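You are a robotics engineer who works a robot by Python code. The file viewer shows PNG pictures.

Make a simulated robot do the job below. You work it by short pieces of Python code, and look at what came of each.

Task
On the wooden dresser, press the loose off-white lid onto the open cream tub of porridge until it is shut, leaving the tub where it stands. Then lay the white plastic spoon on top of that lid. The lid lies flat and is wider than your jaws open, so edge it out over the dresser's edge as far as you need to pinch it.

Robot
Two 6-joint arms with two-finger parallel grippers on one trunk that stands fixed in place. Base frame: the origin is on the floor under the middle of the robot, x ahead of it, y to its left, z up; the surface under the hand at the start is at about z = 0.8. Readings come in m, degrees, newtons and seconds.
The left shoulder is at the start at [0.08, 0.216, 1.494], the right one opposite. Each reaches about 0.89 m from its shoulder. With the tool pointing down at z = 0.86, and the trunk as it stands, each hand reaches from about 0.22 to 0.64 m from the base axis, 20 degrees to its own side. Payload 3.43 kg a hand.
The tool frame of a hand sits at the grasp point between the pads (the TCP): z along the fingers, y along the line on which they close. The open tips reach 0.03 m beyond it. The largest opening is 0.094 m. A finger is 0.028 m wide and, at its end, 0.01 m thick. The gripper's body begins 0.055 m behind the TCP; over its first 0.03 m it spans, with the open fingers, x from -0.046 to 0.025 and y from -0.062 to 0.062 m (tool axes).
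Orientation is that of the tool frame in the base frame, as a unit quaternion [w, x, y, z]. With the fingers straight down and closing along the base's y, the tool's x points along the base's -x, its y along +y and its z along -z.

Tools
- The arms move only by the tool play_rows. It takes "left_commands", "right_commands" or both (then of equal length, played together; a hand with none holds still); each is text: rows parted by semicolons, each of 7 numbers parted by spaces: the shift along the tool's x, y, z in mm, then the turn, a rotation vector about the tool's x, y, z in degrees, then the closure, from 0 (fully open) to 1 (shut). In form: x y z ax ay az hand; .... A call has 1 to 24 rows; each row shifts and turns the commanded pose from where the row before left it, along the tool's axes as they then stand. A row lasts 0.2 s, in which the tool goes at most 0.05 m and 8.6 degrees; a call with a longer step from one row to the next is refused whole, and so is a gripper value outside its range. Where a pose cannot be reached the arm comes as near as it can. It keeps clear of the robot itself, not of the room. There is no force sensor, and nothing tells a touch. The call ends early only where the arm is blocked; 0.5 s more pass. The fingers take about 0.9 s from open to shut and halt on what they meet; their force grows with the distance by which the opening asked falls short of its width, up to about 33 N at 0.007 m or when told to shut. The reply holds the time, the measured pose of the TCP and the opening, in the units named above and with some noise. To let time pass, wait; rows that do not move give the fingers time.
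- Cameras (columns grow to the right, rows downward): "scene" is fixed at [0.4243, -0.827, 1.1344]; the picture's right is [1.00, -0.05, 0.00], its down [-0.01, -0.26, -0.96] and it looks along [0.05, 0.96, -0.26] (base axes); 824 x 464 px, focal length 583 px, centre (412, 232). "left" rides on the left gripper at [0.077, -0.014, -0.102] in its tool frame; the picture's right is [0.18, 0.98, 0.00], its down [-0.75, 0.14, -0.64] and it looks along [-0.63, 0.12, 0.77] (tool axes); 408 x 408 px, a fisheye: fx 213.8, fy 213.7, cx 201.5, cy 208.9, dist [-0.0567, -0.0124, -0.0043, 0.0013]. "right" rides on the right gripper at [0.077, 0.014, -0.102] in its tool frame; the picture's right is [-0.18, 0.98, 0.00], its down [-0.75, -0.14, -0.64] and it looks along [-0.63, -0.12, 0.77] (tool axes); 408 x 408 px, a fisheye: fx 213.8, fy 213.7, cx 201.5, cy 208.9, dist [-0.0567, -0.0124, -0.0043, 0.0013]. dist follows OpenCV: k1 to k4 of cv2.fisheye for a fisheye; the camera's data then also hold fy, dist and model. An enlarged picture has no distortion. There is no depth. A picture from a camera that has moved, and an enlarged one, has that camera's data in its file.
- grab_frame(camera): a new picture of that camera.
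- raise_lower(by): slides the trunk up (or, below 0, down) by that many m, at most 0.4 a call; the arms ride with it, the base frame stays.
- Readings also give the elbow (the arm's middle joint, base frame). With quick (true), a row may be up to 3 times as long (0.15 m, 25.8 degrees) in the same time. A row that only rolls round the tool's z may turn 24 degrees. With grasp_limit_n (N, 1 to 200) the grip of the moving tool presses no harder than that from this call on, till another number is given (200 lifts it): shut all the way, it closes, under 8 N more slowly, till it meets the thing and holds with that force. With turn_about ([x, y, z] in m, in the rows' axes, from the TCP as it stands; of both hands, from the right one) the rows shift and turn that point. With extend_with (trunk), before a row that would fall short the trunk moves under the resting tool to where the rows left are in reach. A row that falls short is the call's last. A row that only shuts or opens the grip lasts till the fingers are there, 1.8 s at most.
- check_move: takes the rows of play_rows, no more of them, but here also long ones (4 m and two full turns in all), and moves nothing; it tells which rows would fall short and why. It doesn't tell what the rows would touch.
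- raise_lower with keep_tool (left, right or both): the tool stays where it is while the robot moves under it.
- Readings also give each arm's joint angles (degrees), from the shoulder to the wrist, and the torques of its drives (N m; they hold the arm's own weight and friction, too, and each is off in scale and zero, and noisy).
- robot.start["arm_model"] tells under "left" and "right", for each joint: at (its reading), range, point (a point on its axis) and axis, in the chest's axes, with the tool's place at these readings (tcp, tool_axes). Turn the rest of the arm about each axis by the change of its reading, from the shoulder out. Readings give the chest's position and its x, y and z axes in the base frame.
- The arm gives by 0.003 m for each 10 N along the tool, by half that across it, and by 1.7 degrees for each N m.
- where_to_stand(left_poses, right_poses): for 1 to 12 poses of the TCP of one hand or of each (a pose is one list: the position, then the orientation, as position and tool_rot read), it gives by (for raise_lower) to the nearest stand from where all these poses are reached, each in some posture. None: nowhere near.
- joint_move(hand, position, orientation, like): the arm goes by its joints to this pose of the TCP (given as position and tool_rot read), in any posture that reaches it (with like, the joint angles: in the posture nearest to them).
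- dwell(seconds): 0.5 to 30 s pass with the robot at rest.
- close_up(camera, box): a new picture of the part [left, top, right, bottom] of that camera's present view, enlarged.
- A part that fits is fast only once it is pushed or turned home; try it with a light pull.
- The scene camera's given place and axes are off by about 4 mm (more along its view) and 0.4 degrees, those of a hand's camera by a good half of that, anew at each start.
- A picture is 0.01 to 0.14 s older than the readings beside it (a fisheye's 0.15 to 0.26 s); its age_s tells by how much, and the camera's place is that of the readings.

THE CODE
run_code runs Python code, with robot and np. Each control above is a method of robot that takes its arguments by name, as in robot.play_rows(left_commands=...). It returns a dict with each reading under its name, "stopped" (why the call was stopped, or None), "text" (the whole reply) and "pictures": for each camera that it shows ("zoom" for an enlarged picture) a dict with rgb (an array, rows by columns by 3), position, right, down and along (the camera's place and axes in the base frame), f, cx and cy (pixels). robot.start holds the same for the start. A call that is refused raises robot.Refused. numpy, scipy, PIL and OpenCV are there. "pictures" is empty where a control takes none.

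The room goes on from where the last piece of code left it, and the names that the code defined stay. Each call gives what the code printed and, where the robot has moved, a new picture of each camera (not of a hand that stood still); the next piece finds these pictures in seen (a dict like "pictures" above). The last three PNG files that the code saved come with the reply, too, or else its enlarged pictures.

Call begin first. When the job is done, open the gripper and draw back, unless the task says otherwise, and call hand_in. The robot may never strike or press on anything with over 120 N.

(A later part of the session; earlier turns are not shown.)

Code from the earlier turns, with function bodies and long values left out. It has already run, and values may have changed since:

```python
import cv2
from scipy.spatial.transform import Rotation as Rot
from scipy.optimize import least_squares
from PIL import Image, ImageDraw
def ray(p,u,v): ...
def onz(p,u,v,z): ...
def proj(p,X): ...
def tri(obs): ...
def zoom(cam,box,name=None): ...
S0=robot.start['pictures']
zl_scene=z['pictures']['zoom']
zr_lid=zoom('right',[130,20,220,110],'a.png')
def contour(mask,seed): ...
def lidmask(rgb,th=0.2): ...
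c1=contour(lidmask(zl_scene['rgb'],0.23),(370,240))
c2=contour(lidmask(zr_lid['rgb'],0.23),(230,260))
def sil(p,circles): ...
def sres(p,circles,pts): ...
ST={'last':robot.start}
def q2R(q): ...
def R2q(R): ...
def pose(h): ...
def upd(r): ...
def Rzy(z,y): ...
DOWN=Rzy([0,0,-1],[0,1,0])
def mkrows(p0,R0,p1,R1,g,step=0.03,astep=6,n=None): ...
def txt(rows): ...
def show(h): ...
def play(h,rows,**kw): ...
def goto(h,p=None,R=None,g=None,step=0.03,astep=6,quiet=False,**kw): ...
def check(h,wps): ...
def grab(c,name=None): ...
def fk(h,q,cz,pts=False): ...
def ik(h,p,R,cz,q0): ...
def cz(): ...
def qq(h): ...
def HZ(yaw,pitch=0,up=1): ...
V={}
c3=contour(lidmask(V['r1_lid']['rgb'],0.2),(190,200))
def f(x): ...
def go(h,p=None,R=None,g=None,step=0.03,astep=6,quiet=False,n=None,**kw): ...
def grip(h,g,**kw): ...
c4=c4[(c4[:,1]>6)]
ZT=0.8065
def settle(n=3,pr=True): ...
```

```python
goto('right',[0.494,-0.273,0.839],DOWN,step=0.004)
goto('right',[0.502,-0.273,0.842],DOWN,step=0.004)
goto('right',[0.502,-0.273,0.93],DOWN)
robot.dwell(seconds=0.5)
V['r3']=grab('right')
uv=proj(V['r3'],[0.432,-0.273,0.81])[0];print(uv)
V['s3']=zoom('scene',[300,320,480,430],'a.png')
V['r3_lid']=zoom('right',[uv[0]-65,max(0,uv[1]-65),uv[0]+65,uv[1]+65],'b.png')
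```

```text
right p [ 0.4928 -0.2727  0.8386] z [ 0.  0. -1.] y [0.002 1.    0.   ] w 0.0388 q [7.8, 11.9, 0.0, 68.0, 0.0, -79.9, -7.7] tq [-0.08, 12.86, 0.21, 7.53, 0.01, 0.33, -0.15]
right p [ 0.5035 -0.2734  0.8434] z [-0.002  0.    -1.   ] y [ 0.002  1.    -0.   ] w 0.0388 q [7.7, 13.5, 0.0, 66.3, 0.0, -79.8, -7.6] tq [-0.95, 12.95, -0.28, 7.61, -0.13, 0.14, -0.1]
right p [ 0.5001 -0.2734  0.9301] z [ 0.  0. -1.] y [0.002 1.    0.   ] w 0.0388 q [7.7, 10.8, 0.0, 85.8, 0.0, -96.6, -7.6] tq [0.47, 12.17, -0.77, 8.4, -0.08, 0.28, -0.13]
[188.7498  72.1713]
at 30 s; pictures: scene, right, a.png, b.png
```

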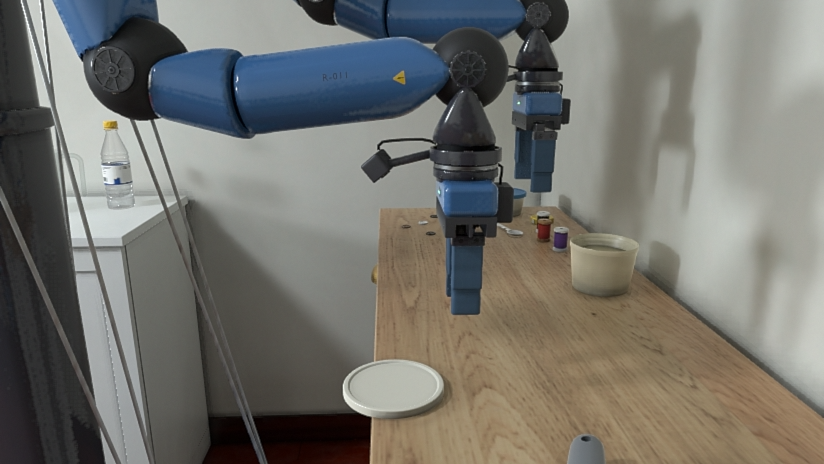

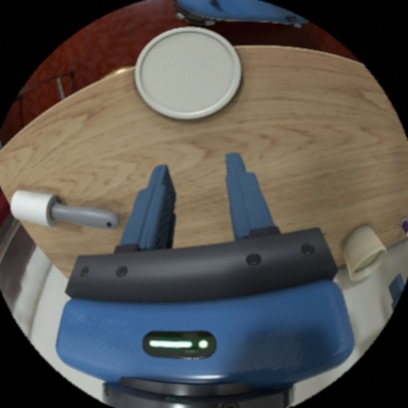

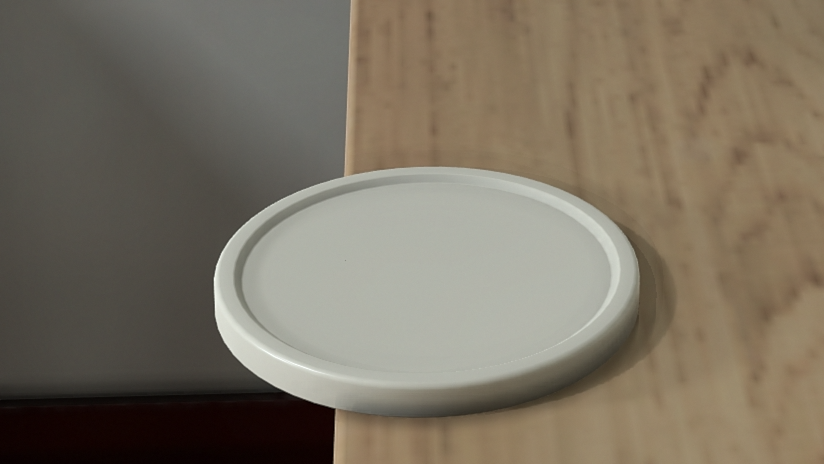

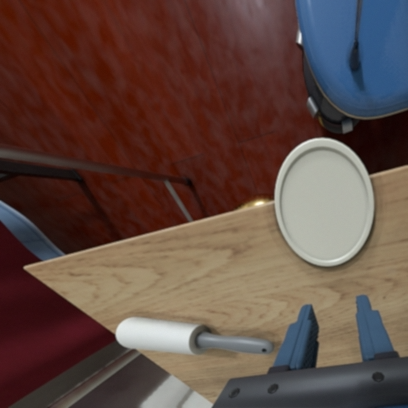

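```python
c5=contour(lidmask(V['s3']['rgb'],0.23)&(np.arange(824)[None,:]>345),(450,280)); c5=c5[(c5[:,0]>350)&(c5[:,1]<370)]
c6=contour(lidmask(V['r3_lid']['rgb'],0.2)&(V['r3_lid']['rgb'][...,0]>110),(325,200))
for nm,p,c in (('s',V['s3'],c5[::6]),('r3',V['r3_lid'],c6[::2])):
    r=least_squares(lambda x:sres(p,[(x[0],x[1],ZT,x[2]),(x[0],x[1],ZT+0.0085,x[2])],c),[0.43,-0.27,0.052],diff_step=1e-4,loss='soft_l1',x_scale=0.01); print(nm,r.x,np.std(r.fun))
for uv in [(200,219),(265,205),(385,170)]: print(' r3',onz(V['r3_lid'],*uv,ZT))
goto('left',[0.58,0.28,0.98],DOWN)
def HP(yaw,pitch):
    # tool z at yaw, pitched down; tool y points down/back, camera on the right side
    y=np.radians(yaw); xt=np.array([np.sin(y),-np.cos(y),0]); pt=np.radians(pitch)
    z=np.array([np.cos(y)*np.cos(pt),np.sin(y)*np.cos(pt),-np.sin(pt)])
    return Rzy(z,np.cross(z,xt))
wps=[([0.42,-0.27,0.94],HP(-9,90)),([0.38,-0.264,0.92],HP(-9,45)),([0.33,-0.2555,0.90],HP(-9,0))]
print(check('right',wps))
q=qq('right')
for p,R in wps+[([0.33,-0.2555,0.811],HP(-9,0)),([0.33,-0.273,0.811],HP(0,0)),([0.37,-0.273,0.811],HP(0,0))]:
    for c in (1.485,1.40):
        q2,e=ik('right',p,R,c,q); print(c,q2,e,fk('right',q2,c,True)[2][[3,5]].round(2).tolist())
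    q=q2
```

```text
s [ 0.4313 -0.2672  0.0529] 0.5996407774693766
r3 [ 0.4303 -0.2744  0.0524] 0.37263548139890146
 r3 [ 0.4084 -0.4152  0.8065]
 r3 [ 0.4108 -0.3366  0.8065]
 r3 [ 0.4083 -0.2083  0.8065]
left p [0.5797 0.2788 0.9817] z [ 0.  0. -1.] y [0. 1. 0.] w 0.094 q [7.4, 24.4, 0.0, 75.3, 0.0, -99.8, -7.4] tq [0.37, 13.87, -0.37, 8.58, -0.14, 0.0, 0.02]
every row is in reach
1.485 [   9.1   -1.8    0.   102.6    0.  -100.8  -90.1] 0.0 [[0.1, -0.22, 1.12], [0.42, -0.27, 1.15]]
1.4 [   9.1    0.4    0.   115.4    0.  -115.   -90.1] 3.1 [[0.12, -0.22, 1.04], [0.42, -0.27, 1.14]]
1.485 [  9.3 -29.9   0.  110.6   0.3 -35.8 -90.5] 0.0 [[-0.07, -0.19, 1.15], [0.24, -0.24, 1.06]]
1.4 [  9.3 -31.9   0.  127.1   0.3 -50.2 -90.4] 0.0 [[-0.08, -0.19, 1.07], [0.24, -0.24, 1.06]]
1.485 [  9.2 -29.8   0.   74.3  -0.3  45.4 -89.8] 0.0 [[-0.07, -0.19, 1.15], [0.13, -0.22, 0.9]]
1.4 [  9.2 -39.7   0.   98.1  -0.5  31.5 -89.6] 0.0 [[-0.12, -0.18, 1.1], [0.13, -0.22, 0.9]]
1.485 [  9.2 -10.    0.   30.2  -0.3  69.8 -89.9] 0.0 [[0.05, -0.21, 1.12], [0.13, -0.22, 0.81]]
1.4 [  9.2 -29.2   0.   73.   -0.3  46.2 -89.8] 0.0 [[-0.06, -0.19, 1.07], [0.13, -0.22, 0.81]]
1.485 [ 51.7  -6.7   0.   27.6 -53.6  77.2 -73.3] 0.0 [[0.08, -0.21, 1.12], [0.13, -0.27, 0.81]]
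1.4 [ 51.7 -26.5   0.   72.2 -61.1  63.6 -51.2] 0.0 [[-0.0, -0.11, 1.06], [0.12, -0.27, 0.81]]
1.485 [ 33.9  -1.3   0.   21.4 -35.6  73.4 -78.5] 0.0 [[0.1, -0.23, 1.12], [0.17, -0.27, 0.81]]
1.4 [ 33.9 -23.    0.   70.7 -45.   52.1 -58.5] 0.0 [[-0.01, -0.16, 1.05], [0.16, -0.27, 0.81]]
at 33 s; pictures: scene, left
```

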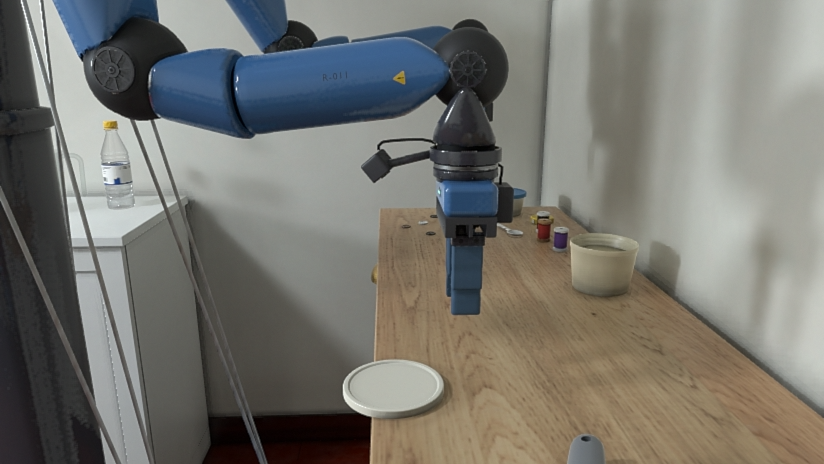

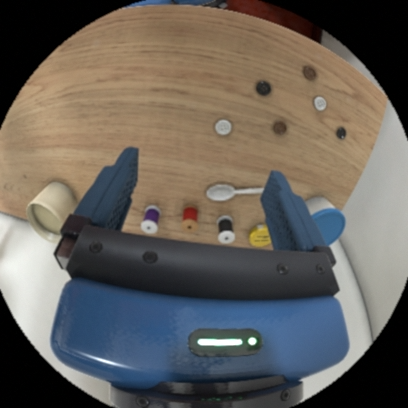

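```python
for uv in [(190,180),(205,215),(168,185),(85,180),(0,155)]: print(uv,ray(V['r3_lid'],*uv),onz(V['r3_lid'],*uv,0.0))
goto('right',[0.42,-0.27,0.94],HP(-9.3,90),astep=8)
robot.dwell(seconds=0.5)
V['r4']=grab('right')
Image.fromarray(V['r4']['rgb']).resize((816,816),Image.BICUBIC).save('a.png')
Image.fromarray(V['r1']['rgb']).resize((816,816),Image.BICUBIC).save('b.png')
```

```text
(190, 180) [-0.1751 -0.5299 -0.8298] [ 0.2086 -0.9169  0.    ]
(205, 215) [-0.0735 -0.5501 -0.8318] [ 0.335  -0.9404  0.    ]
(168, 185) [-0.1699 -0.5914 -0.7883] [ 0.2039 -1.032   0.    ]
(85, 180) [-0.1968 -0.7268 -0.658 ] [ 0.1179 -1.3972  0.    ]
(0, 155) [-0.2432 -0.7829 -0.5726] [-0.0117 -1.6679  0.    ]
right p [ 0.4211 -0.269   0.9378] z [ 0.006  0.002 -1.   ] y [-0.988  0.155 -0.005] w 0.0388 q [9.1, -1.7, 0.0, 102.6, 0.2, -100.7, -90.1] tq [0.11, 8.14, -0.82, 8.79, -0.14, 0.26, -0.08]
at 36 s; pictures: scene, right, a.png, b.png
```

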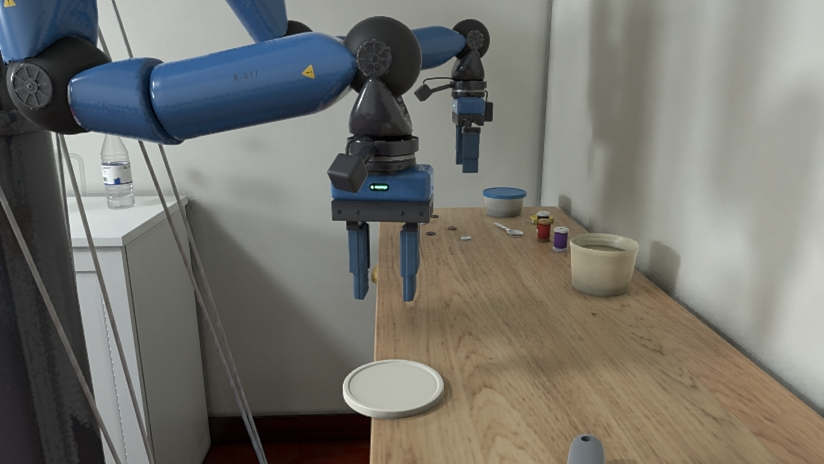

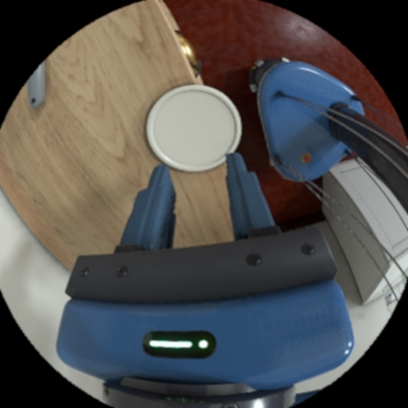

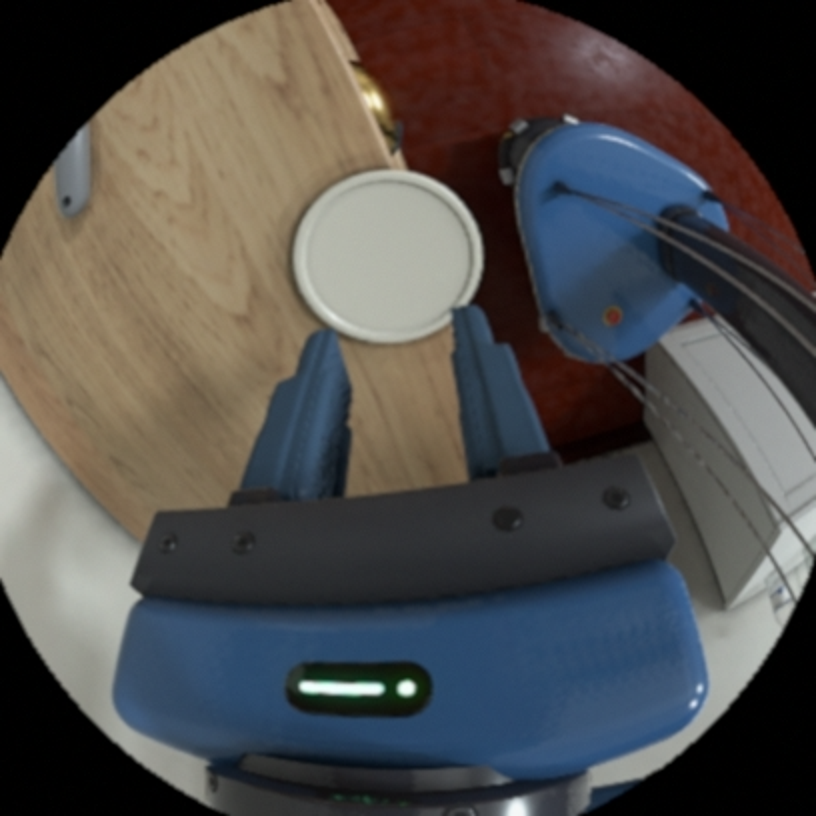

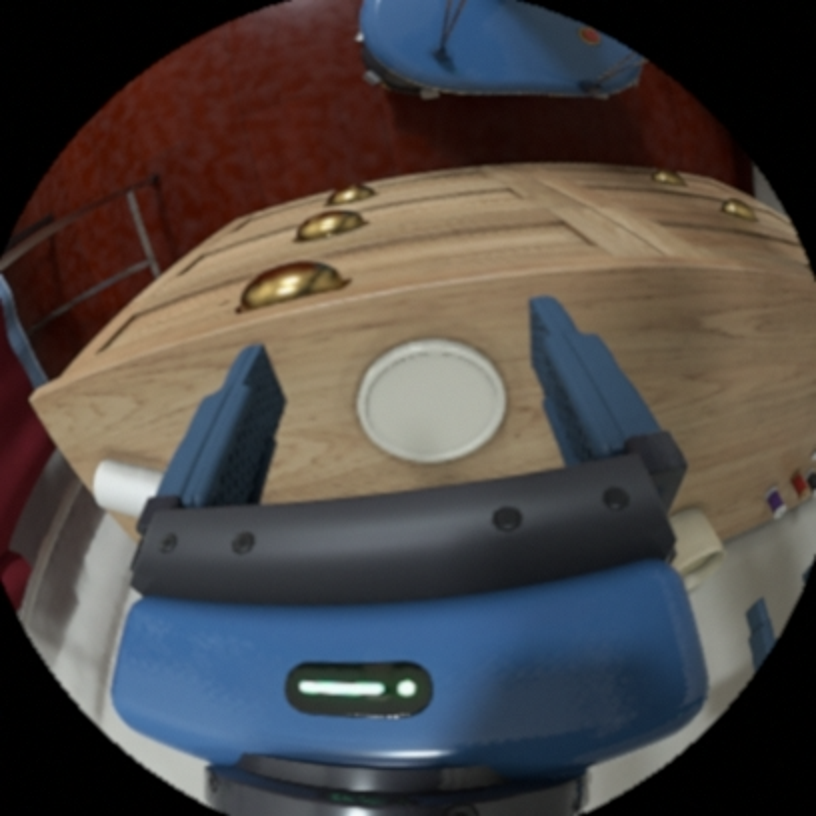

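```python
LC=np.array([0.431,-0.2735]); YAW=-9.3; u=np.array([np.cos(np.radians(YAW)),np.sin(np.radians(YAW))])
def at(back,z): return np.r_[LC-u*back,z]
goto('right',at(0.05,0.92),HP(YAW,45))
goto('right',at(0.105,0.90),HP(YAW,0))
r=upd(robot.raise_lower(by=-0.06,keep_tool='both')); print(r['text'])
print(check('right',[(at(0.105,0.811),HP(YAW,0)),(at(0.06,0.811),HP(YAW,0))]))
```

```text
right p [ 0.3806 -0.2674  0.9214] z [ 0.695 -0.117 -0.709] y [-0.701  0.109 -0.705] w 0.0388 q [9.4, -29.7, 0.0, 111.3, -0.2, -36.9, -90.3] tq [0.14, -0.76, -0.53, 8.55, -0.14, 1.07, -0.13]
right p [ 0.3276 -0.2572  0.8992] z [ 0.986 -0.166 -0.003] y [-0.003  0.001 -1.   ] w 0.0388 q [6.1, -30.2, 0.0, 74.8, 4.9, 45.5, -93.5] tq [0.81, -1.64, -0.22, 6.19, -0.22, 1.29, -0.07]
time_s: 41.4
left_position: [0.5798, 0.2788, 0.9818]
left_tool_rot: [0.0, 0.0, 1.0, 0.0]
left_gripper_width: 0.094
left_joint angles: [7.3, 25.8, 0.0, 83.5, 0.0, -109.4, -7.3]
left_joint torques: [1.02, 14.27, -0.44, 8.0, 0.01, 0.15, -0.04]
left_elbow: [0.2702, 0.2433, 1.1174]
right_position: [0.3273, -0.257, 0.8995]
right_tool_rot: [0.456, -0.457, 0.541, -0.539]
right_gripper_width: 0.0388
right_joint angles: [6.2, -37.4, 0.0, 91.8, 5.8, 35.5, -94.7]
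right_joint torques: [0.5, -3.16, -0.32, 7.42, -0.26, 1.53, -0.08]
right_elbow: [-0.1111, -0.195, 1.1151]
trunk travel left (down, up): [-0.755, 0.085]
chest position: [-0.0001, 0.0005, 1.4252]
chest axes: [[1.0, 0.0, -0.0001], [0.0, 1.0, 0.0], [0.0001, 0.0, 1.0]]
every row is in reach
at 41 s; pictures: scene, right
```

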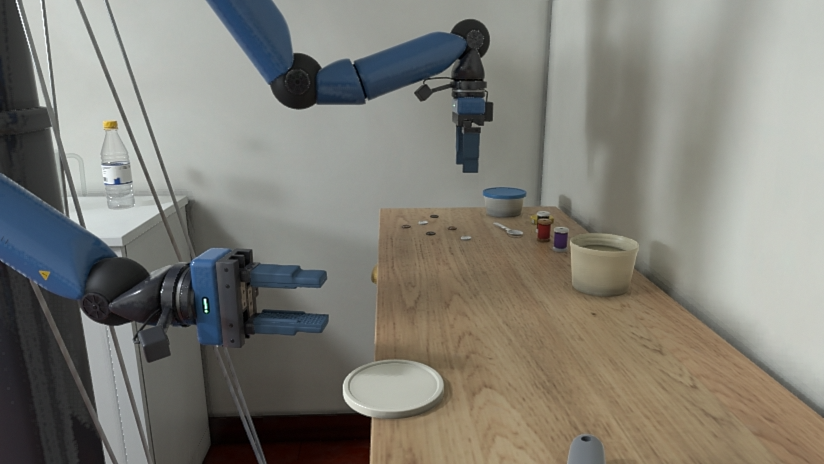

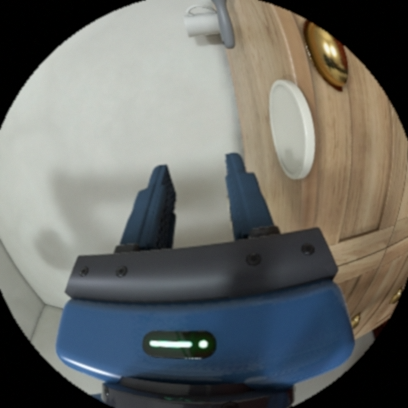

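```python
goto('right',at(0.105,0.8115),HP(YAW,0),step=0.02)
goto('right',at(0.088,0.8115),HP(YAW,0),step=0.01)
robot.dwell(seconds=0.5)
def rot90(p,name,k=1,size=None):
    im=Image.fromarray(np.rot90(p['rgb'],-k).copy())
    if size: im=im.resize((size,size),Image.BICUBIC)
    im.save(name)
V['r5']=zoom('right',[140,80,260,200]); rot90(V['r5'],'b.png',size=816)
V['s5']=zoom('scene',[280,330,460,440],'a.png')
```

```text
right p [ 0.3292 -0.254   0.8106] z [ 0.988 -0.157  0.002] y [ 0.002 -0.002 -1.   ] w 0.0388 q [6.5, -25.4, 0.0, 63.8, 3.4, 51.8, -92.2] tq [0.52, -1.65, -0.61, 5.98, -0.06, 1.23, -0.13]
right p [ 0.3441 -0.2593  0.8118] z [ 0.988 -0.157  0.   ] y [ 0.  0. -1.] w 0.0388 q [10.1, -23.8, 0.0, 63.5, -1.2, 50.4, -89.3] tq [-0.01, -0.72, 0.04, 5.33, -0.15, 1.47, -0.06]
at 44 s; pictures: scene, right, b.png, a.png
```

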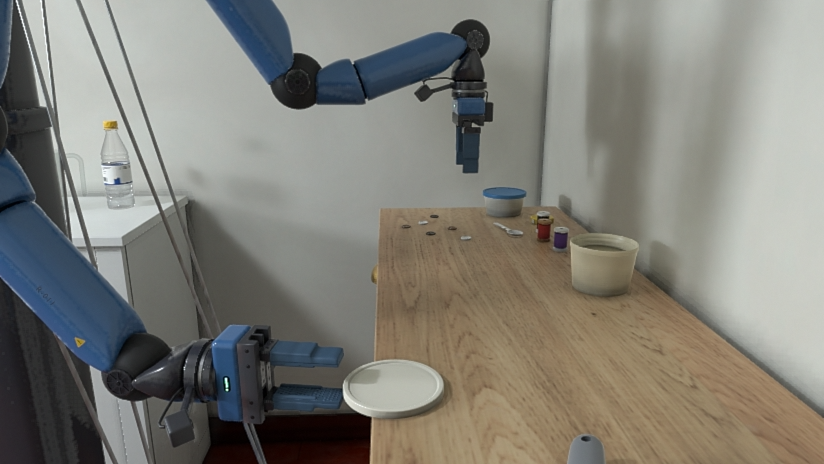

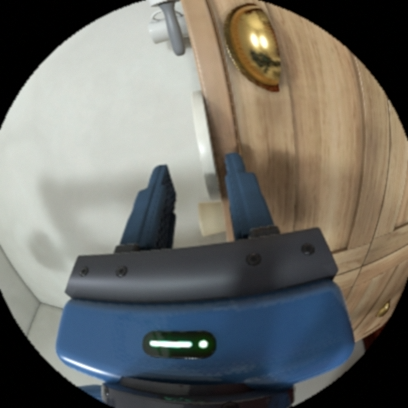

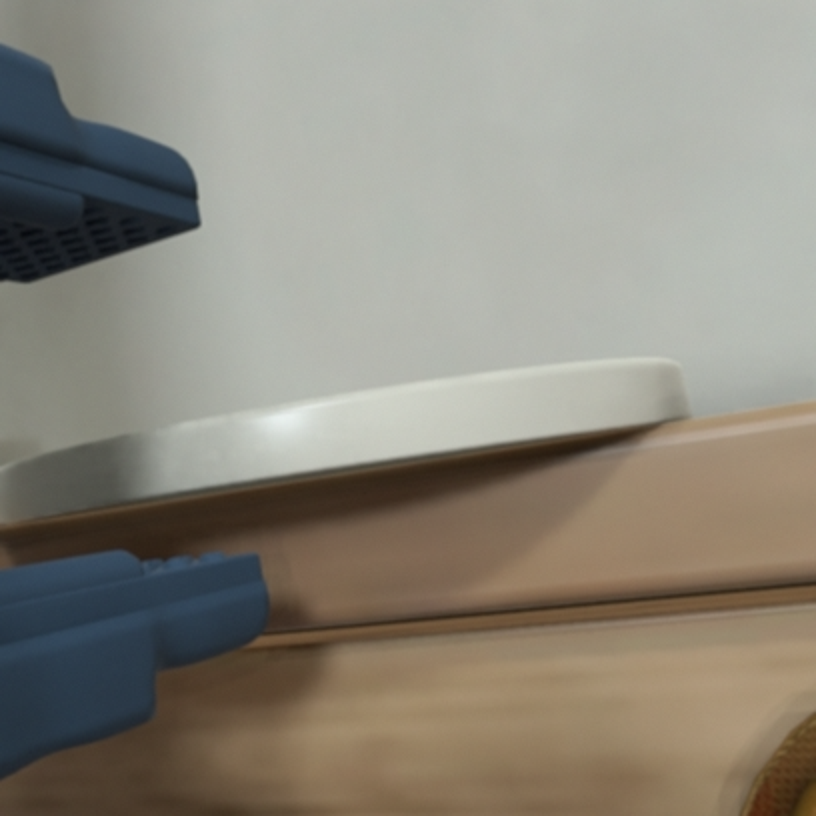

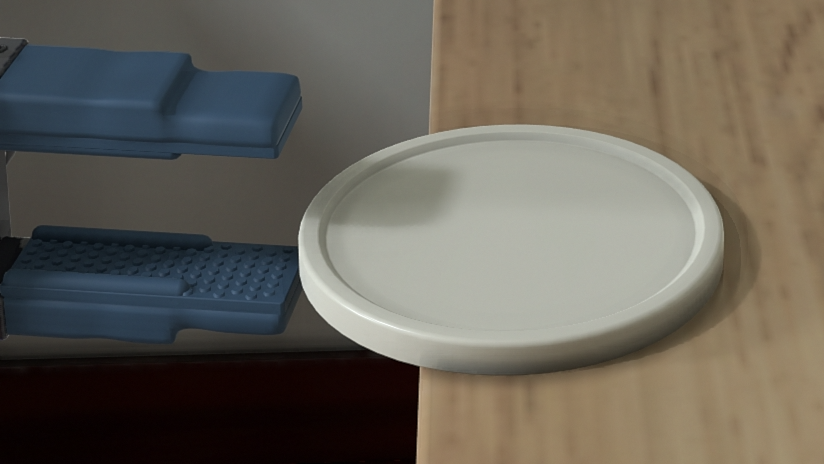

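```python
pc=V['r5']
# bottom / top edges of the lid in the enlarged wrist view (rotated picture coords -> raw)
def unrot(x,y,size=816): 
    s=408/size; return (y*s,407-x*s)
for nm,pts in (('bot',[(100,508),(300,478),(500,447),(650,424)]),('top',[(100,438),(300,402),(500,369),(650,358)])):
    zs=[]
    for x,y in pts:
        d=ray(pc,*unrot(x,y));o=pc['position'];a=d[:2]@d[:2];b=2*d[:2]@(o[:2]-LC);c=(o[:2]-LC)@(o[:2]-LC)-0.053**2
        D=b*b-4*a*c
        if D>0: t=(-b-np.sqrt(D))/2/a; zs.append(o[2]+t*d[2])
    print(nm,np.array(zs))
goto('right',at(0.070,0.8115),HP(YAW,0),step=0.005)
grip('right',0.78)
grip('right',1.0,grasp_limit_n=20)
robot.dwell(seconds=0.5); show('right')
V['r6']=zoom('right',[130,80,270,220]); rot90(V['r6'],'b.png',size=816)
V['s6']=zoom('scene',[280,330,460,440],'a.png')
```

```text
bot [0.8005 0.8003 0.8005 0.8009]
top [0.8101 0.8097 0.81   0.8094]
right p [ 0.3609 -0.2631  0.8128] z [ 0.986 -0.166  0.001] y [ 0.001  0.005 -1.   ] w 0.0388 q [8.7, -21.8, 0.0, 62.7, 1.2, 49.1, -90.5] tq [-0.08, 0.01, -0.46, 6.23, -0.07, 1.38, -0.2]
width 0.0212
width 0.0085
right p [ 0.3604 -0.263   0.8124] z [ 0.986 -0.168 -0.001] y [-0.001  0.005 -1.   ] w 0.0085 q [8.7, -21.7, 0.0, 62.6, 1.2, 49.2, -90.5] tq [0.27, 0.66, -0.67, 6.48, 0.02, 1.48, -0.22]
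at 48 s; pictures: scene, right, b.png, a.png
```

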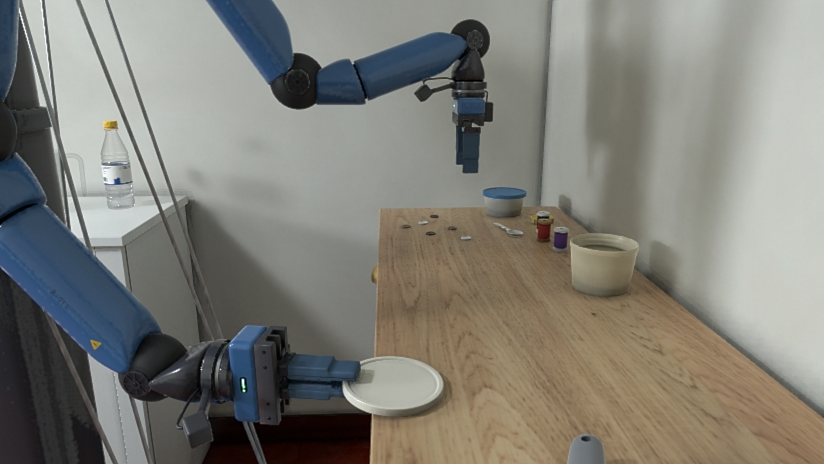

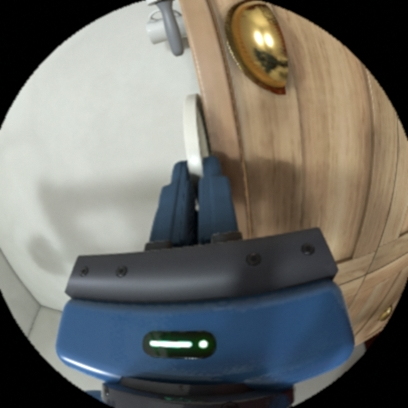

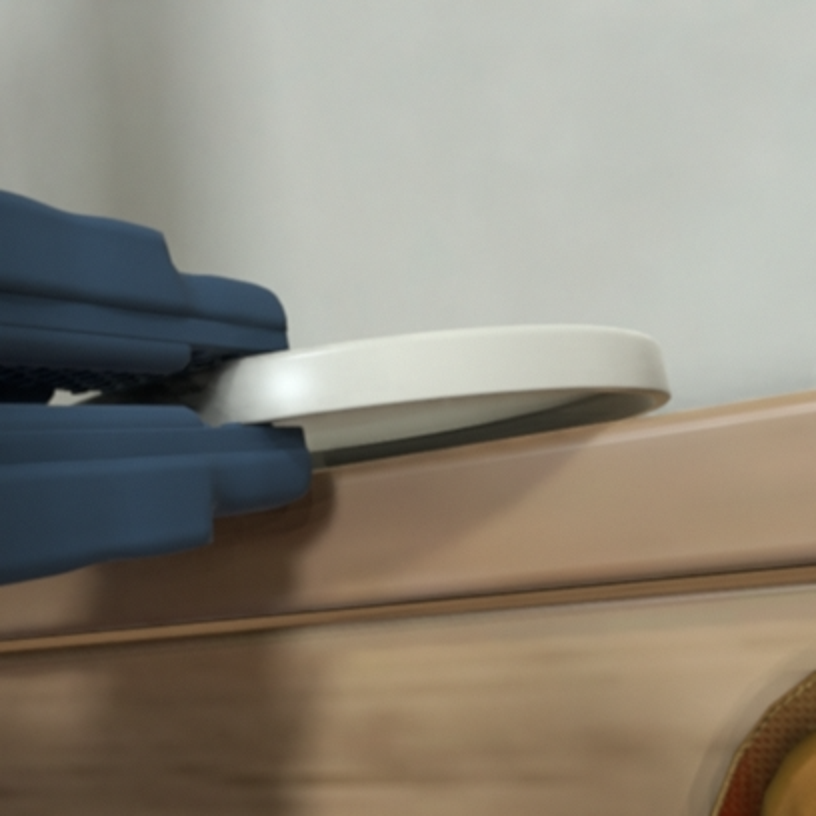

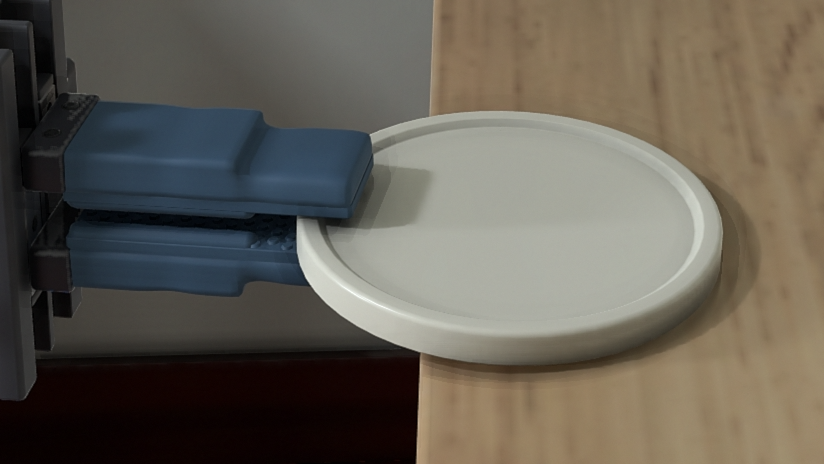

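```python
goto('right',at(0.070,0.84),HP(YAW,0),step=0.01)
goto('right',at(0.070,0.94),HP(YAW,0),step=0.02)
robot.dwell(seconds=0.5); show('right')
V['r7']=zoom('right',[130,80,270,220]); rot90(V['r7'],'b.png',size=816)
uv=proj(S0['scene'],[0.41,-0.27,0.94])[0]
V['s7']=zoom('scene',[uv[0]-90,uv[1]-50,uv[0]+90,uv[1]+50],'a.png')
```

```text
right p [ 0.3628 -0.2618  0.8393] z [ 0.987 -0.161 -0.001] y [-0.001 -0.003 -1.   ] w 0.0085 q [9.4, -25.9, 0.0, 72.8, -0.3, 43.0, -89.9] tq [0.01, -0.8, -0.14, 6.8, 0.01, 1.49, -0.18]
right p [ 0.3619 -0.2607  0.9392] z [ 0.986 -0.168  0.005] y [ 0.005 -0.001 -1.   ] w 0.0085 q [8.3, -36.9, 0.0, 100.3, 2.8, 26.8, -92.6] tq [0.14, -3.03, -0.19, 7.6, 0.03, 1.57, -0.24]
right p [ 0.3619 -0.2607  0.9392] z [ 0.986 -0.168  0.005] y [ 0.005 -0.001 -1.   ] w 0.0085 q [8.3, -36.9, 0.0, 100.3, 2.8, 26.8, -92.6] tq [0.14, -3.03, -0.19, 7.6, 0.03, 1.57, -0.24]
at 51 s; pictures: scene, right, b.png, a.png
```

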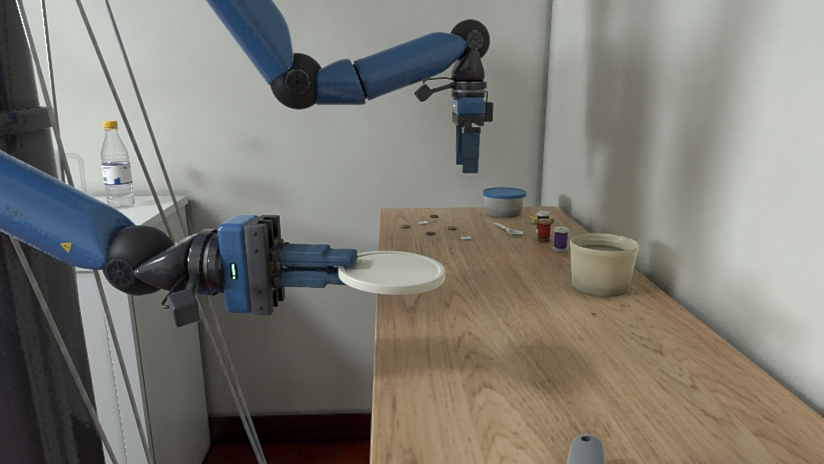

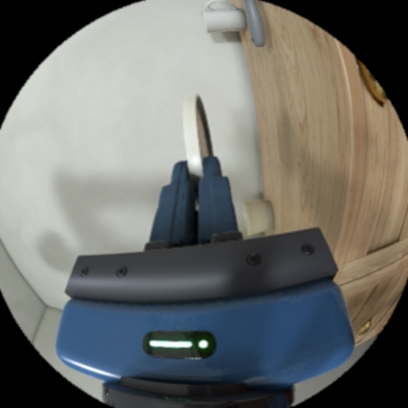

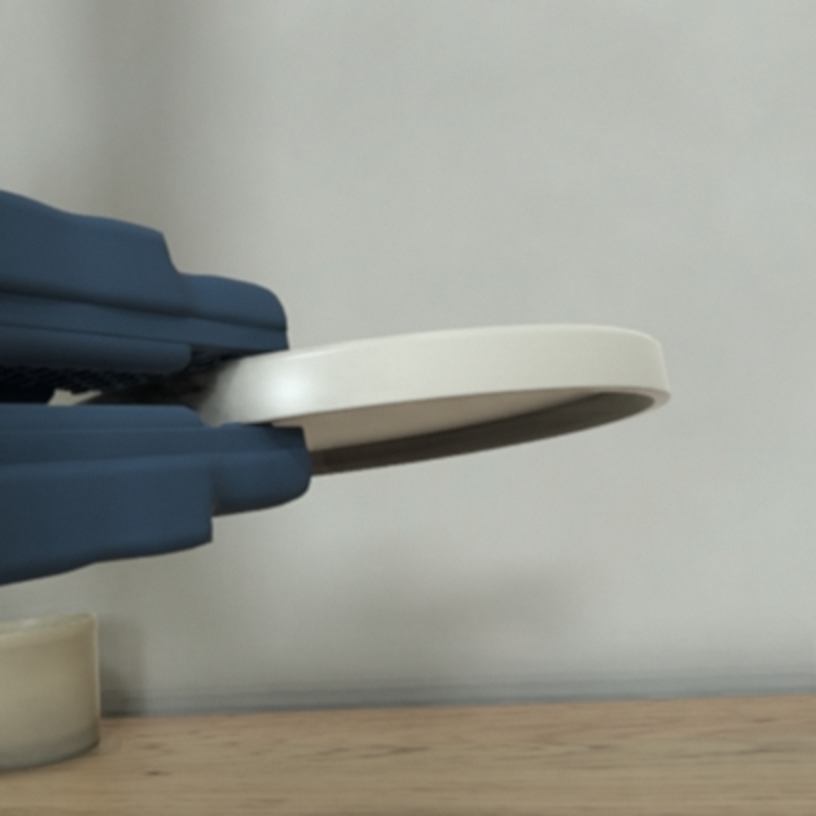

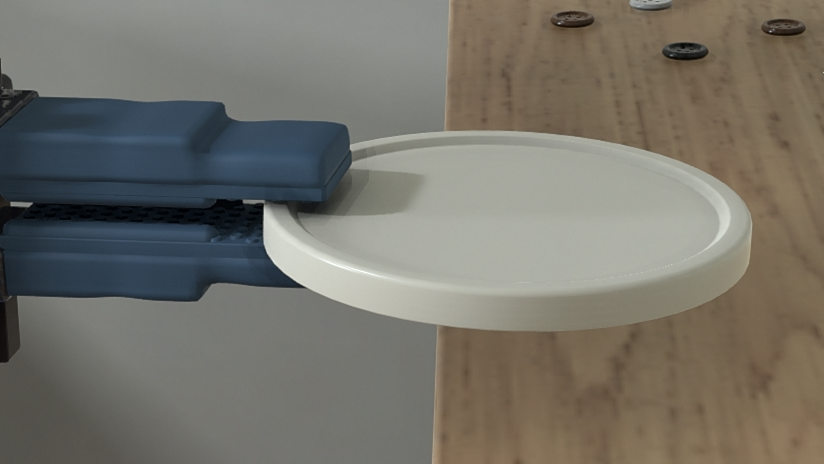

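```python
TC=np.array([0.7613,0.0255]); ZR=0.880
SH=np.array([0.0795,-0.2157])
def planar(p,pitch=0): return HP(np.degrees(np.arctan2(p[1]-SH[1],p[0]-SH[0])),pitch)
YT=np.degrees(np.arctan2(*(TC-SH)[::-1])); ut=np.array([np.cos(np.radians(YT)),np.sin(np.radians(YT))]); print(YT)
hov=np.r_[TC-ut*0.070,0.925]
wps=[np.array([0.46,-0.2,0.94]),np.array([0.57,-0.08,0.94]),hov]
for c in (1.425,1.38,1.35):
    q=qq('right')
    for p in wps:
        q,e=ik('right',p,planar(p),c,q);print(c,q,e)
    print(c,ik('right',np.r_[TC-ut*0.07,0.897],HP(YT,9),c,q))
def LD(yaw,tilt):
    # pointing down, leaning forward by tilt toward heading yaw; camera on the near side
    return Rot.from_euler('z',yaw,degrees=True)*Rot.from_euler('y',-tilt,degrees=True)*DOWN
for c in (1.425,1.38):
  for p,R in (([0.68,0.13,0.99],LD(-45,10)),([0.70,0.14,0.98],LD(-55,10)),([0.68,0.15,1.0],LD(-50,15))):
    q,e=ik('left',p,R,c,qq('left'));print(c,q,e, 'cam',np.array(p)+R.apply([0.077,-0.014,-0.102]))
```

```text
19.482222880142093
1.425 [ -2.3 -23.8   0.   94.7  -0.1  19.1 -89.9] 0.0
1.425 [-15.5  -4.6   0.   79.   -0.   15.6 -90. ] 0.0
1.425 [-19.5  25.7   0.   34.5  -0.   29.8 -90. ] 0.0
1.425 (array([-19.5,  25.6,   0. ,  35.6,  -0. ,  19.8, -90. ]), 0.0)
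1.38 [ -2.3 -26.5   0.  105.   -0.1  11.4 -89.9] 0.0
1.38 [-15.5  -6.9   0.   89.8  -0.1   7.1 -89.9] 0.0
1.38 [-19.5  19.1   0.   54.5  -0.   16.4 -90. ] 0.0
1.38 (array([-19.5,  19.3,   0. ,  55. ,  -0.1,   6.7, -89.9]), 0.0)
1.35 [ -2.3 -27.7   0.  111.3  -0.2   6.4 -89.8] 0.0
1.35 [-15.5  -7.8   0.   96.2  -0.4   1.6 -89.6] 0.0
1.35 [-19.5  16.9   0.   63.5  -0.1   9.6 -89.9] 0.0
1.35 (array([ -19.5,   17.2,    0. ,   63.8,   11.6,   -0.1, -101.6]), 0.0)
1.425 [ -6.   39.6   0.   61.1   6.3 -92.8 -38.3] 0.0 cam [0.604  0.1862 1.0771]
1.425 [ -4.4  45.    0.   49.3   7.7 -87.9 -50.4] 0.0 cam [0.6349 0.2086 1.0671]
1.425 [ -2.5  37.4   0.   66.1  11.  -93.2 -45.9] 0.0 cam [0.6045 0.2182 1.0786]
1.38 [ -6.   40.8   0.   67.    6.4 -99.9 -37.5] 0.0 cam [0.604  0.1862 1.0771]
1.38 [ -4.4  45.3   0.   56.8   7.8 -95.7 -49.4] 0.0 cam [0.6349 0.2086 1.0671]
1.38 [  -2.5   38.9    0.    71.6   11.2 -100.   -44.5] 0.0 cam [0.6045 0.2182 1.0786]
at 51 s; pictures: none, as the robot has not moved
```

```python
goto('left',[0.69,0.15,0.99],LD(-55,10))
r=upd(robot.raise_lower(by=-0.035,keep_tool='both')); print(r['stopped'],cz())
V['l3']=grab('left')
uv=proj(V['l3'],np.r_[TC,0.86])[0];print(uv)
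V['l3_tub']=zoom('left',[uv[0]-50,uv[1]-50,uv[0]+50,uv[1]+50],'c.png')
print(check('right',[(p,planar(p)) for p in wps]))
for p in wps: goto('right',p,planar(p),step=0.02,astep=4)
robot.dwell(seconds=0.5)
V['r8']=zoom('right',[150,70,310,230]); rot90(V['r8'],'b.png',size=816)
V['s8']=zoom('scene',[505,185,675,300],'a.png')
```

```text
left p [0.6899 0.1487 0.9919] z [ 0.099 -0.146 -0.984] y [ 0.821  0.571 -0.002] w 0.094 q [-3.5, 42.0, 0.0, 56.8, 8.1, -92.4, -50.8] tq [1.24, 17.99, -0.36, 8.88, 0.27, 0.19, 0.0]
None 1.3898
[178.8444 195.3101]
every row is in reach
right p [ 0.459  -0.201   0.9396] z [0.999 0.038 0.002] y [ 0.002  0.004 -1.   ] w 0.0085 q [-2.5, -26.1, 0.0, 102.7, 1.7, 13.5, -91.4] tq [0.66, 1.14, -0.66, 9.5, -0.11, 1.39, -0.02]
right p [ 0.5711 -0.078   0.9395] z [ 0.964  0.267 -0.006] y [-0.006 -0.003 -1.   ] w 0.0085 q [-15.5, -6.6, 0.0, 88.0, -0.2, 8.4, -89.8] tq [-0.09, 6.79, 0.21, 9.08, -0.23, 1.35, -0.06]
right p [0.6945 0.     0.925 ] z [ 0.942  0.335 -0.001] y [-0.003  0.004 -1.   ] w 0.0085 q [-19.3, 19.6, 0.0, 51.9, -1.0, 18.5, -88.8] tq [0.18, 14.68, 0.15, 8.88, -0.08, 1.37, -0.16]
at 61 s; pictures: scene, right, left, c.png, b.png, a.png
```

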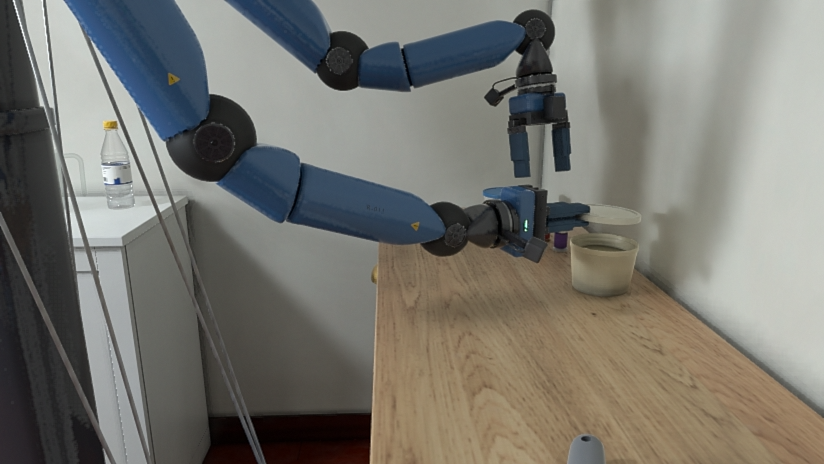

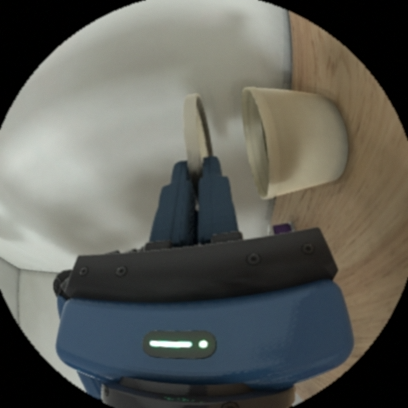

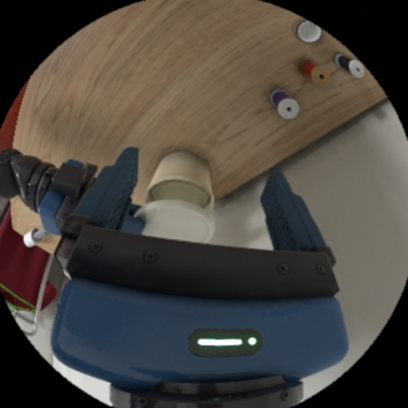

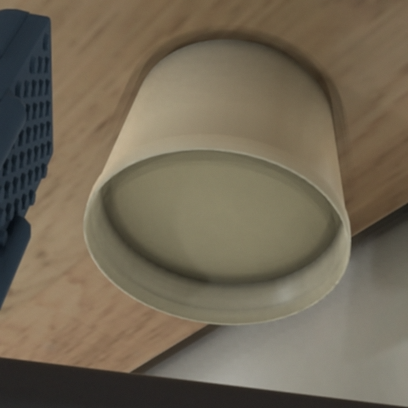

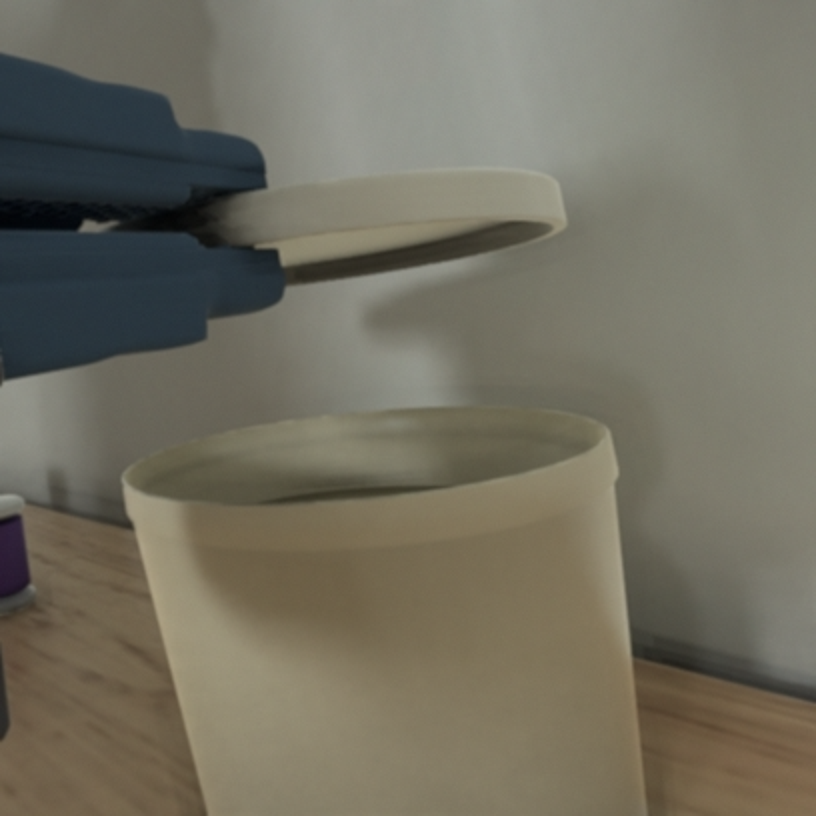

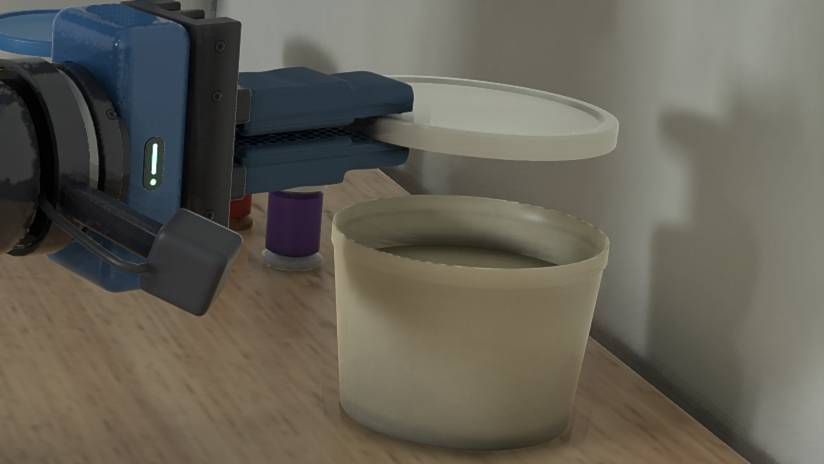

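```python
V['l8']=zoom('left',[125,145,235,255]); Image.fromarray(V['l8']['rgb']).resize((816,816),Image.BICUBIC).save('c.png')
P8=pose('right')
def ur(pts): return [(y/2-0.25,407.25-x/2) for x,y in pts]
def circ(c,n,r,N=240):
    n=np.array(n,float);n/=np.linalg.norm(n);a=np.cross(n,[0,1,0]);a/=np.linalg.norm(a);b=np.cross(n,a)
    t=np.linspace(0,2*np.pi,N,endpoint=False)
    return np.array(c)+r*(np.outer(np.cos(t),a)+np.outer(np.sin(t),b))
def hres(p,P,pts):
    Q=proj(p,P); idx=cv2.convexHull(Q.astype(np.float32),returnPoints=False)[:,0]; H=Q[idx]
    E=np.roll(H,-1,0)-H; N=np.c_[E[:,1],-E[:,0]]; N/=np.linalg.norm(N,axis=1)[:,None]
    if ((H-H.mean(0))*N).sum(1).mean()<0: N=-N
    return np.array([((np.array(q)-H)*N).sum(1).max() for q in pts])
def adj(p,e):
    R=Rot.from_rotvec(np.radians(e[3:6])); d=dict(p); d['position']=np.array(p['position'])+np.array(e[:3])/1000
    for k in ('right','down','along'): d[k]=R.apply(p[k])
    return d
r8_tub=ur([(122,478),(150,497),(250,505),(400,496),(550,463),(610,432),(560,411),(450,407),(330,416),(200,438)])
r8_lidb=ur([(290,284),(400,272),(500,250),(567,223),(260,245),(350,229),(450,219),(530,219)])
r8_lidt=ur([(300,184),(400,171),(480,167)])
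s8_tub=[(332,221),(609,243),(440,196),(510,268),(380,252),(570,263),(380,200),(560,212)]
s8_lid=[(420,76),(500,82),(570,96),(619,140),(600,155),(540,161),(470,156),(415,147)]
l3_tub=[(83,222),(351,245),(200,150),(230,324),(120,170),(300,175),(130,297),(320,300)]
for nm,p,pts in (('r',V['r8'],r8_tub),('s',V['s8'],s8_tub),('l',V['l3_tub'],l3_tub)):
    r=least_squares(lambda x:hres(p,circ(x[:3],[0,0,1],0.0503),pts),[0.76,0.025,0.88],x_scale=0.01);print(nm,'tub',r.x,r.fun.round(1))
def lidP(x,n,RL=0.0532):
    n=np.array(n)/np.linalg.norm(n)
    return circ(x,n,RL),circ(np.array(x)+n*0.0093,n,RL-0.001)
def f(x):
    B,T=lidP(x[:3],[x[3],x[4],1]); return np.r_[hres(V['r8'],B,r8_lidb),hres(V['r8'],np.vstack([B,T]),r8_lidt)]
r=least_squares(f,[0.76,0.025,0.92,0,0],x_scale=0.01);print('r lid',r.x,r.fun.round(1))
def f(x):
    B,T=lidP(x[:3],[x[3],x[4],1]); return hres(V['s8'],np.vstack([B,T]),s8_lid)
r=least_squares(f,[0.76,0.025,0.92,0,0],x_scale=0.01);print('s lid',r.x,r.fun.round(1))
```

```text
r tub [0.7617 0.0226 0.8768] [-0.3  0.8  0.4  0.3 -1.9  0.5  0.1 -0.3 -0.5 -0.1]
s tub [0.7614 0.0239 0.8826] [ 0.5  0.5 -0.6 -0.8  0.7 -1.4 -1.7  0.6]
l tub [0.7626 0.0274 0.8796] [ 1.   1.  -1.1 -1.3 -0.5  0.2  0.4 -0.6]
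r lid [0.7633 0.0258 0.9178 0.0583 0.015 ] [-0.8  1.  -0.3  0.  -1.   0.7  0.7 -0.8 -0.1  0.2  0.1]
s lid [0.7752 0.061  0.9139 0.045  0.0059] [ 0.2  0.2 -0.6  0.3 -0.8  0.5  0.2 -0.1]
at 61 s; pictures: c.png
```

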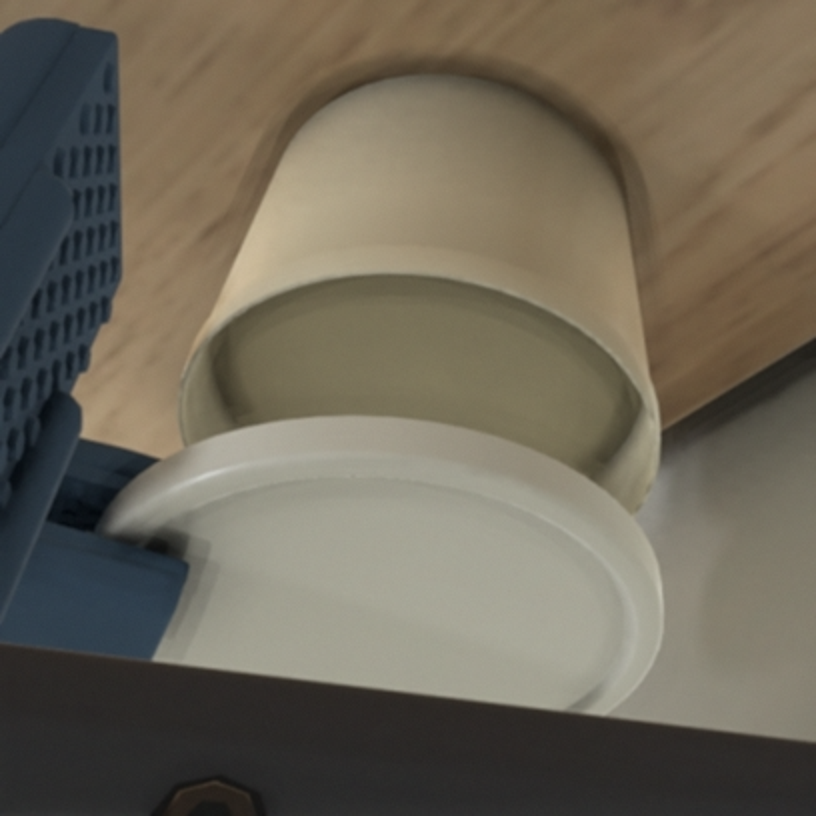

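```python
def h2(pts): return [(x/2-0.25,y/2-0.25) for x,y in pts]
l8_lid=h2([(100,523),(160,460),(250,425),(370,415),(480,434),(580,474),(640,530),(664,610),(650,672),(615,708)])
l8_tub=h2([(179,400),(400,273),(280,291),(540,304),(661,450),(645,500),(183,437)])
SIG=np.r_[[2.5]*3,[0.25]*3,[2.5]*3,[0.25]*3,[4,6,4],[0.4]*3]
def jf(x):
    tub=circ(x[0:3],[0,0,1],x[3]); B,T=lidP(x[4:7],[x[7],x[8],1],x[9]); BT=np.vstack([B,T]); e=x[10:]
    pr=adj(V['r8'],e[0:6]);pl=adj(V['l8'],e[6:12]);pl3=adj(V['l3_tub'],e[6:12]);ps=adj(V['s8'],e[12:18])
    return np.r_[hres(pr,tub,r8_tub),hres(ps,tub,s8_tub),hres(pl3,tub,l3_tub),hres(pl,tub,l8_tub),
      hres(pr,B,r8_lidb),hres(pr,BT,r8_lidt),hres(ps,BT,s8_lid),hres(pl,BT,l8_lid),e/SIG*0.8]
x0=np.r_[0.7617,0.025,0.879,0.0503,0.763,0.026,0.919,0.05,0.015,0.0532,np.zeros(18)]
r=least_squares(jf,x0,x_scale=np.r_[[0.001]*7,.01,.01,.001,SIG]);X=r.x
print('tub',X[:4],'lid',X[4:10],'\n',X[10:].round(2),'\n',r.fun.round(1))
C=np.linalg.inv(r.jac.T@r.jac)*0.7
D=np.zeros((3,28));D[:,0:3]=-np.eye(3);D[:,4:7]=np.eye(3); print('rel',(X[4:7]-X[:3])*1000,np.sqrt(np.diag(D@C@D.T))*1000)
print('lid in tool',P8[1].inv().apply(X[4:7]-P8[0])*1000,P8[1].inv().apply([X[7],X[8],1]))
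```

```text
tub [0.7642 0.0249 0.8787 0.0509] lid [0.7596 0.0248 0.9198 0.0529 0.0131 0.0545] 
 [ 0.52  0.13  2.23  0.17  0.07  0.02 -0.23  0.93  0.28 -0.25 -0.14  0.02
 -0.75 -6.16 -6.43  0.37  0.19 -0.11] 
 [-0.   0.6  0.3  0.5 -1.5  1.1  0.  -0.2 -0.2  0.4  0.2 -0.8 -0.  -0.2
  0.7 -0.8 -1.   0.2 -0.4  2.  -0.7 -1.  -1.1  1.2  0.   0.1  1.1 -0.8
  0.  -0.6 -0.2 -1.2  0.6 -1.3  0.8 -0.3 -0.7 -0.4  1.2  1.1 -0.7 -0.6
 -0.2 -0.5 -0.8  0.3 -0.3  1.  -0.5  0.9 -0.1 -1.4 -0.3  0.5  0.9  0.7
 -0.8 -0.3 -1.4  1.   0.4 -0.8  0.2  0.   0.7  0.6  0.2  0.1 -0.1  0.3
  0.1 -0.8 -0.4  0.  -0.1 -0.8 -1.3  0.7  0.4 -0.2]
rel [-4.6729 -0.1764 41.1107] [0.2445 0.2695 0.2943]
lid in tool [-1.5044  5.0938 69.5976] [ 0.0011 -1.0001  0.0529]
at 61 s; pictures: none, as the robot has not moved
```

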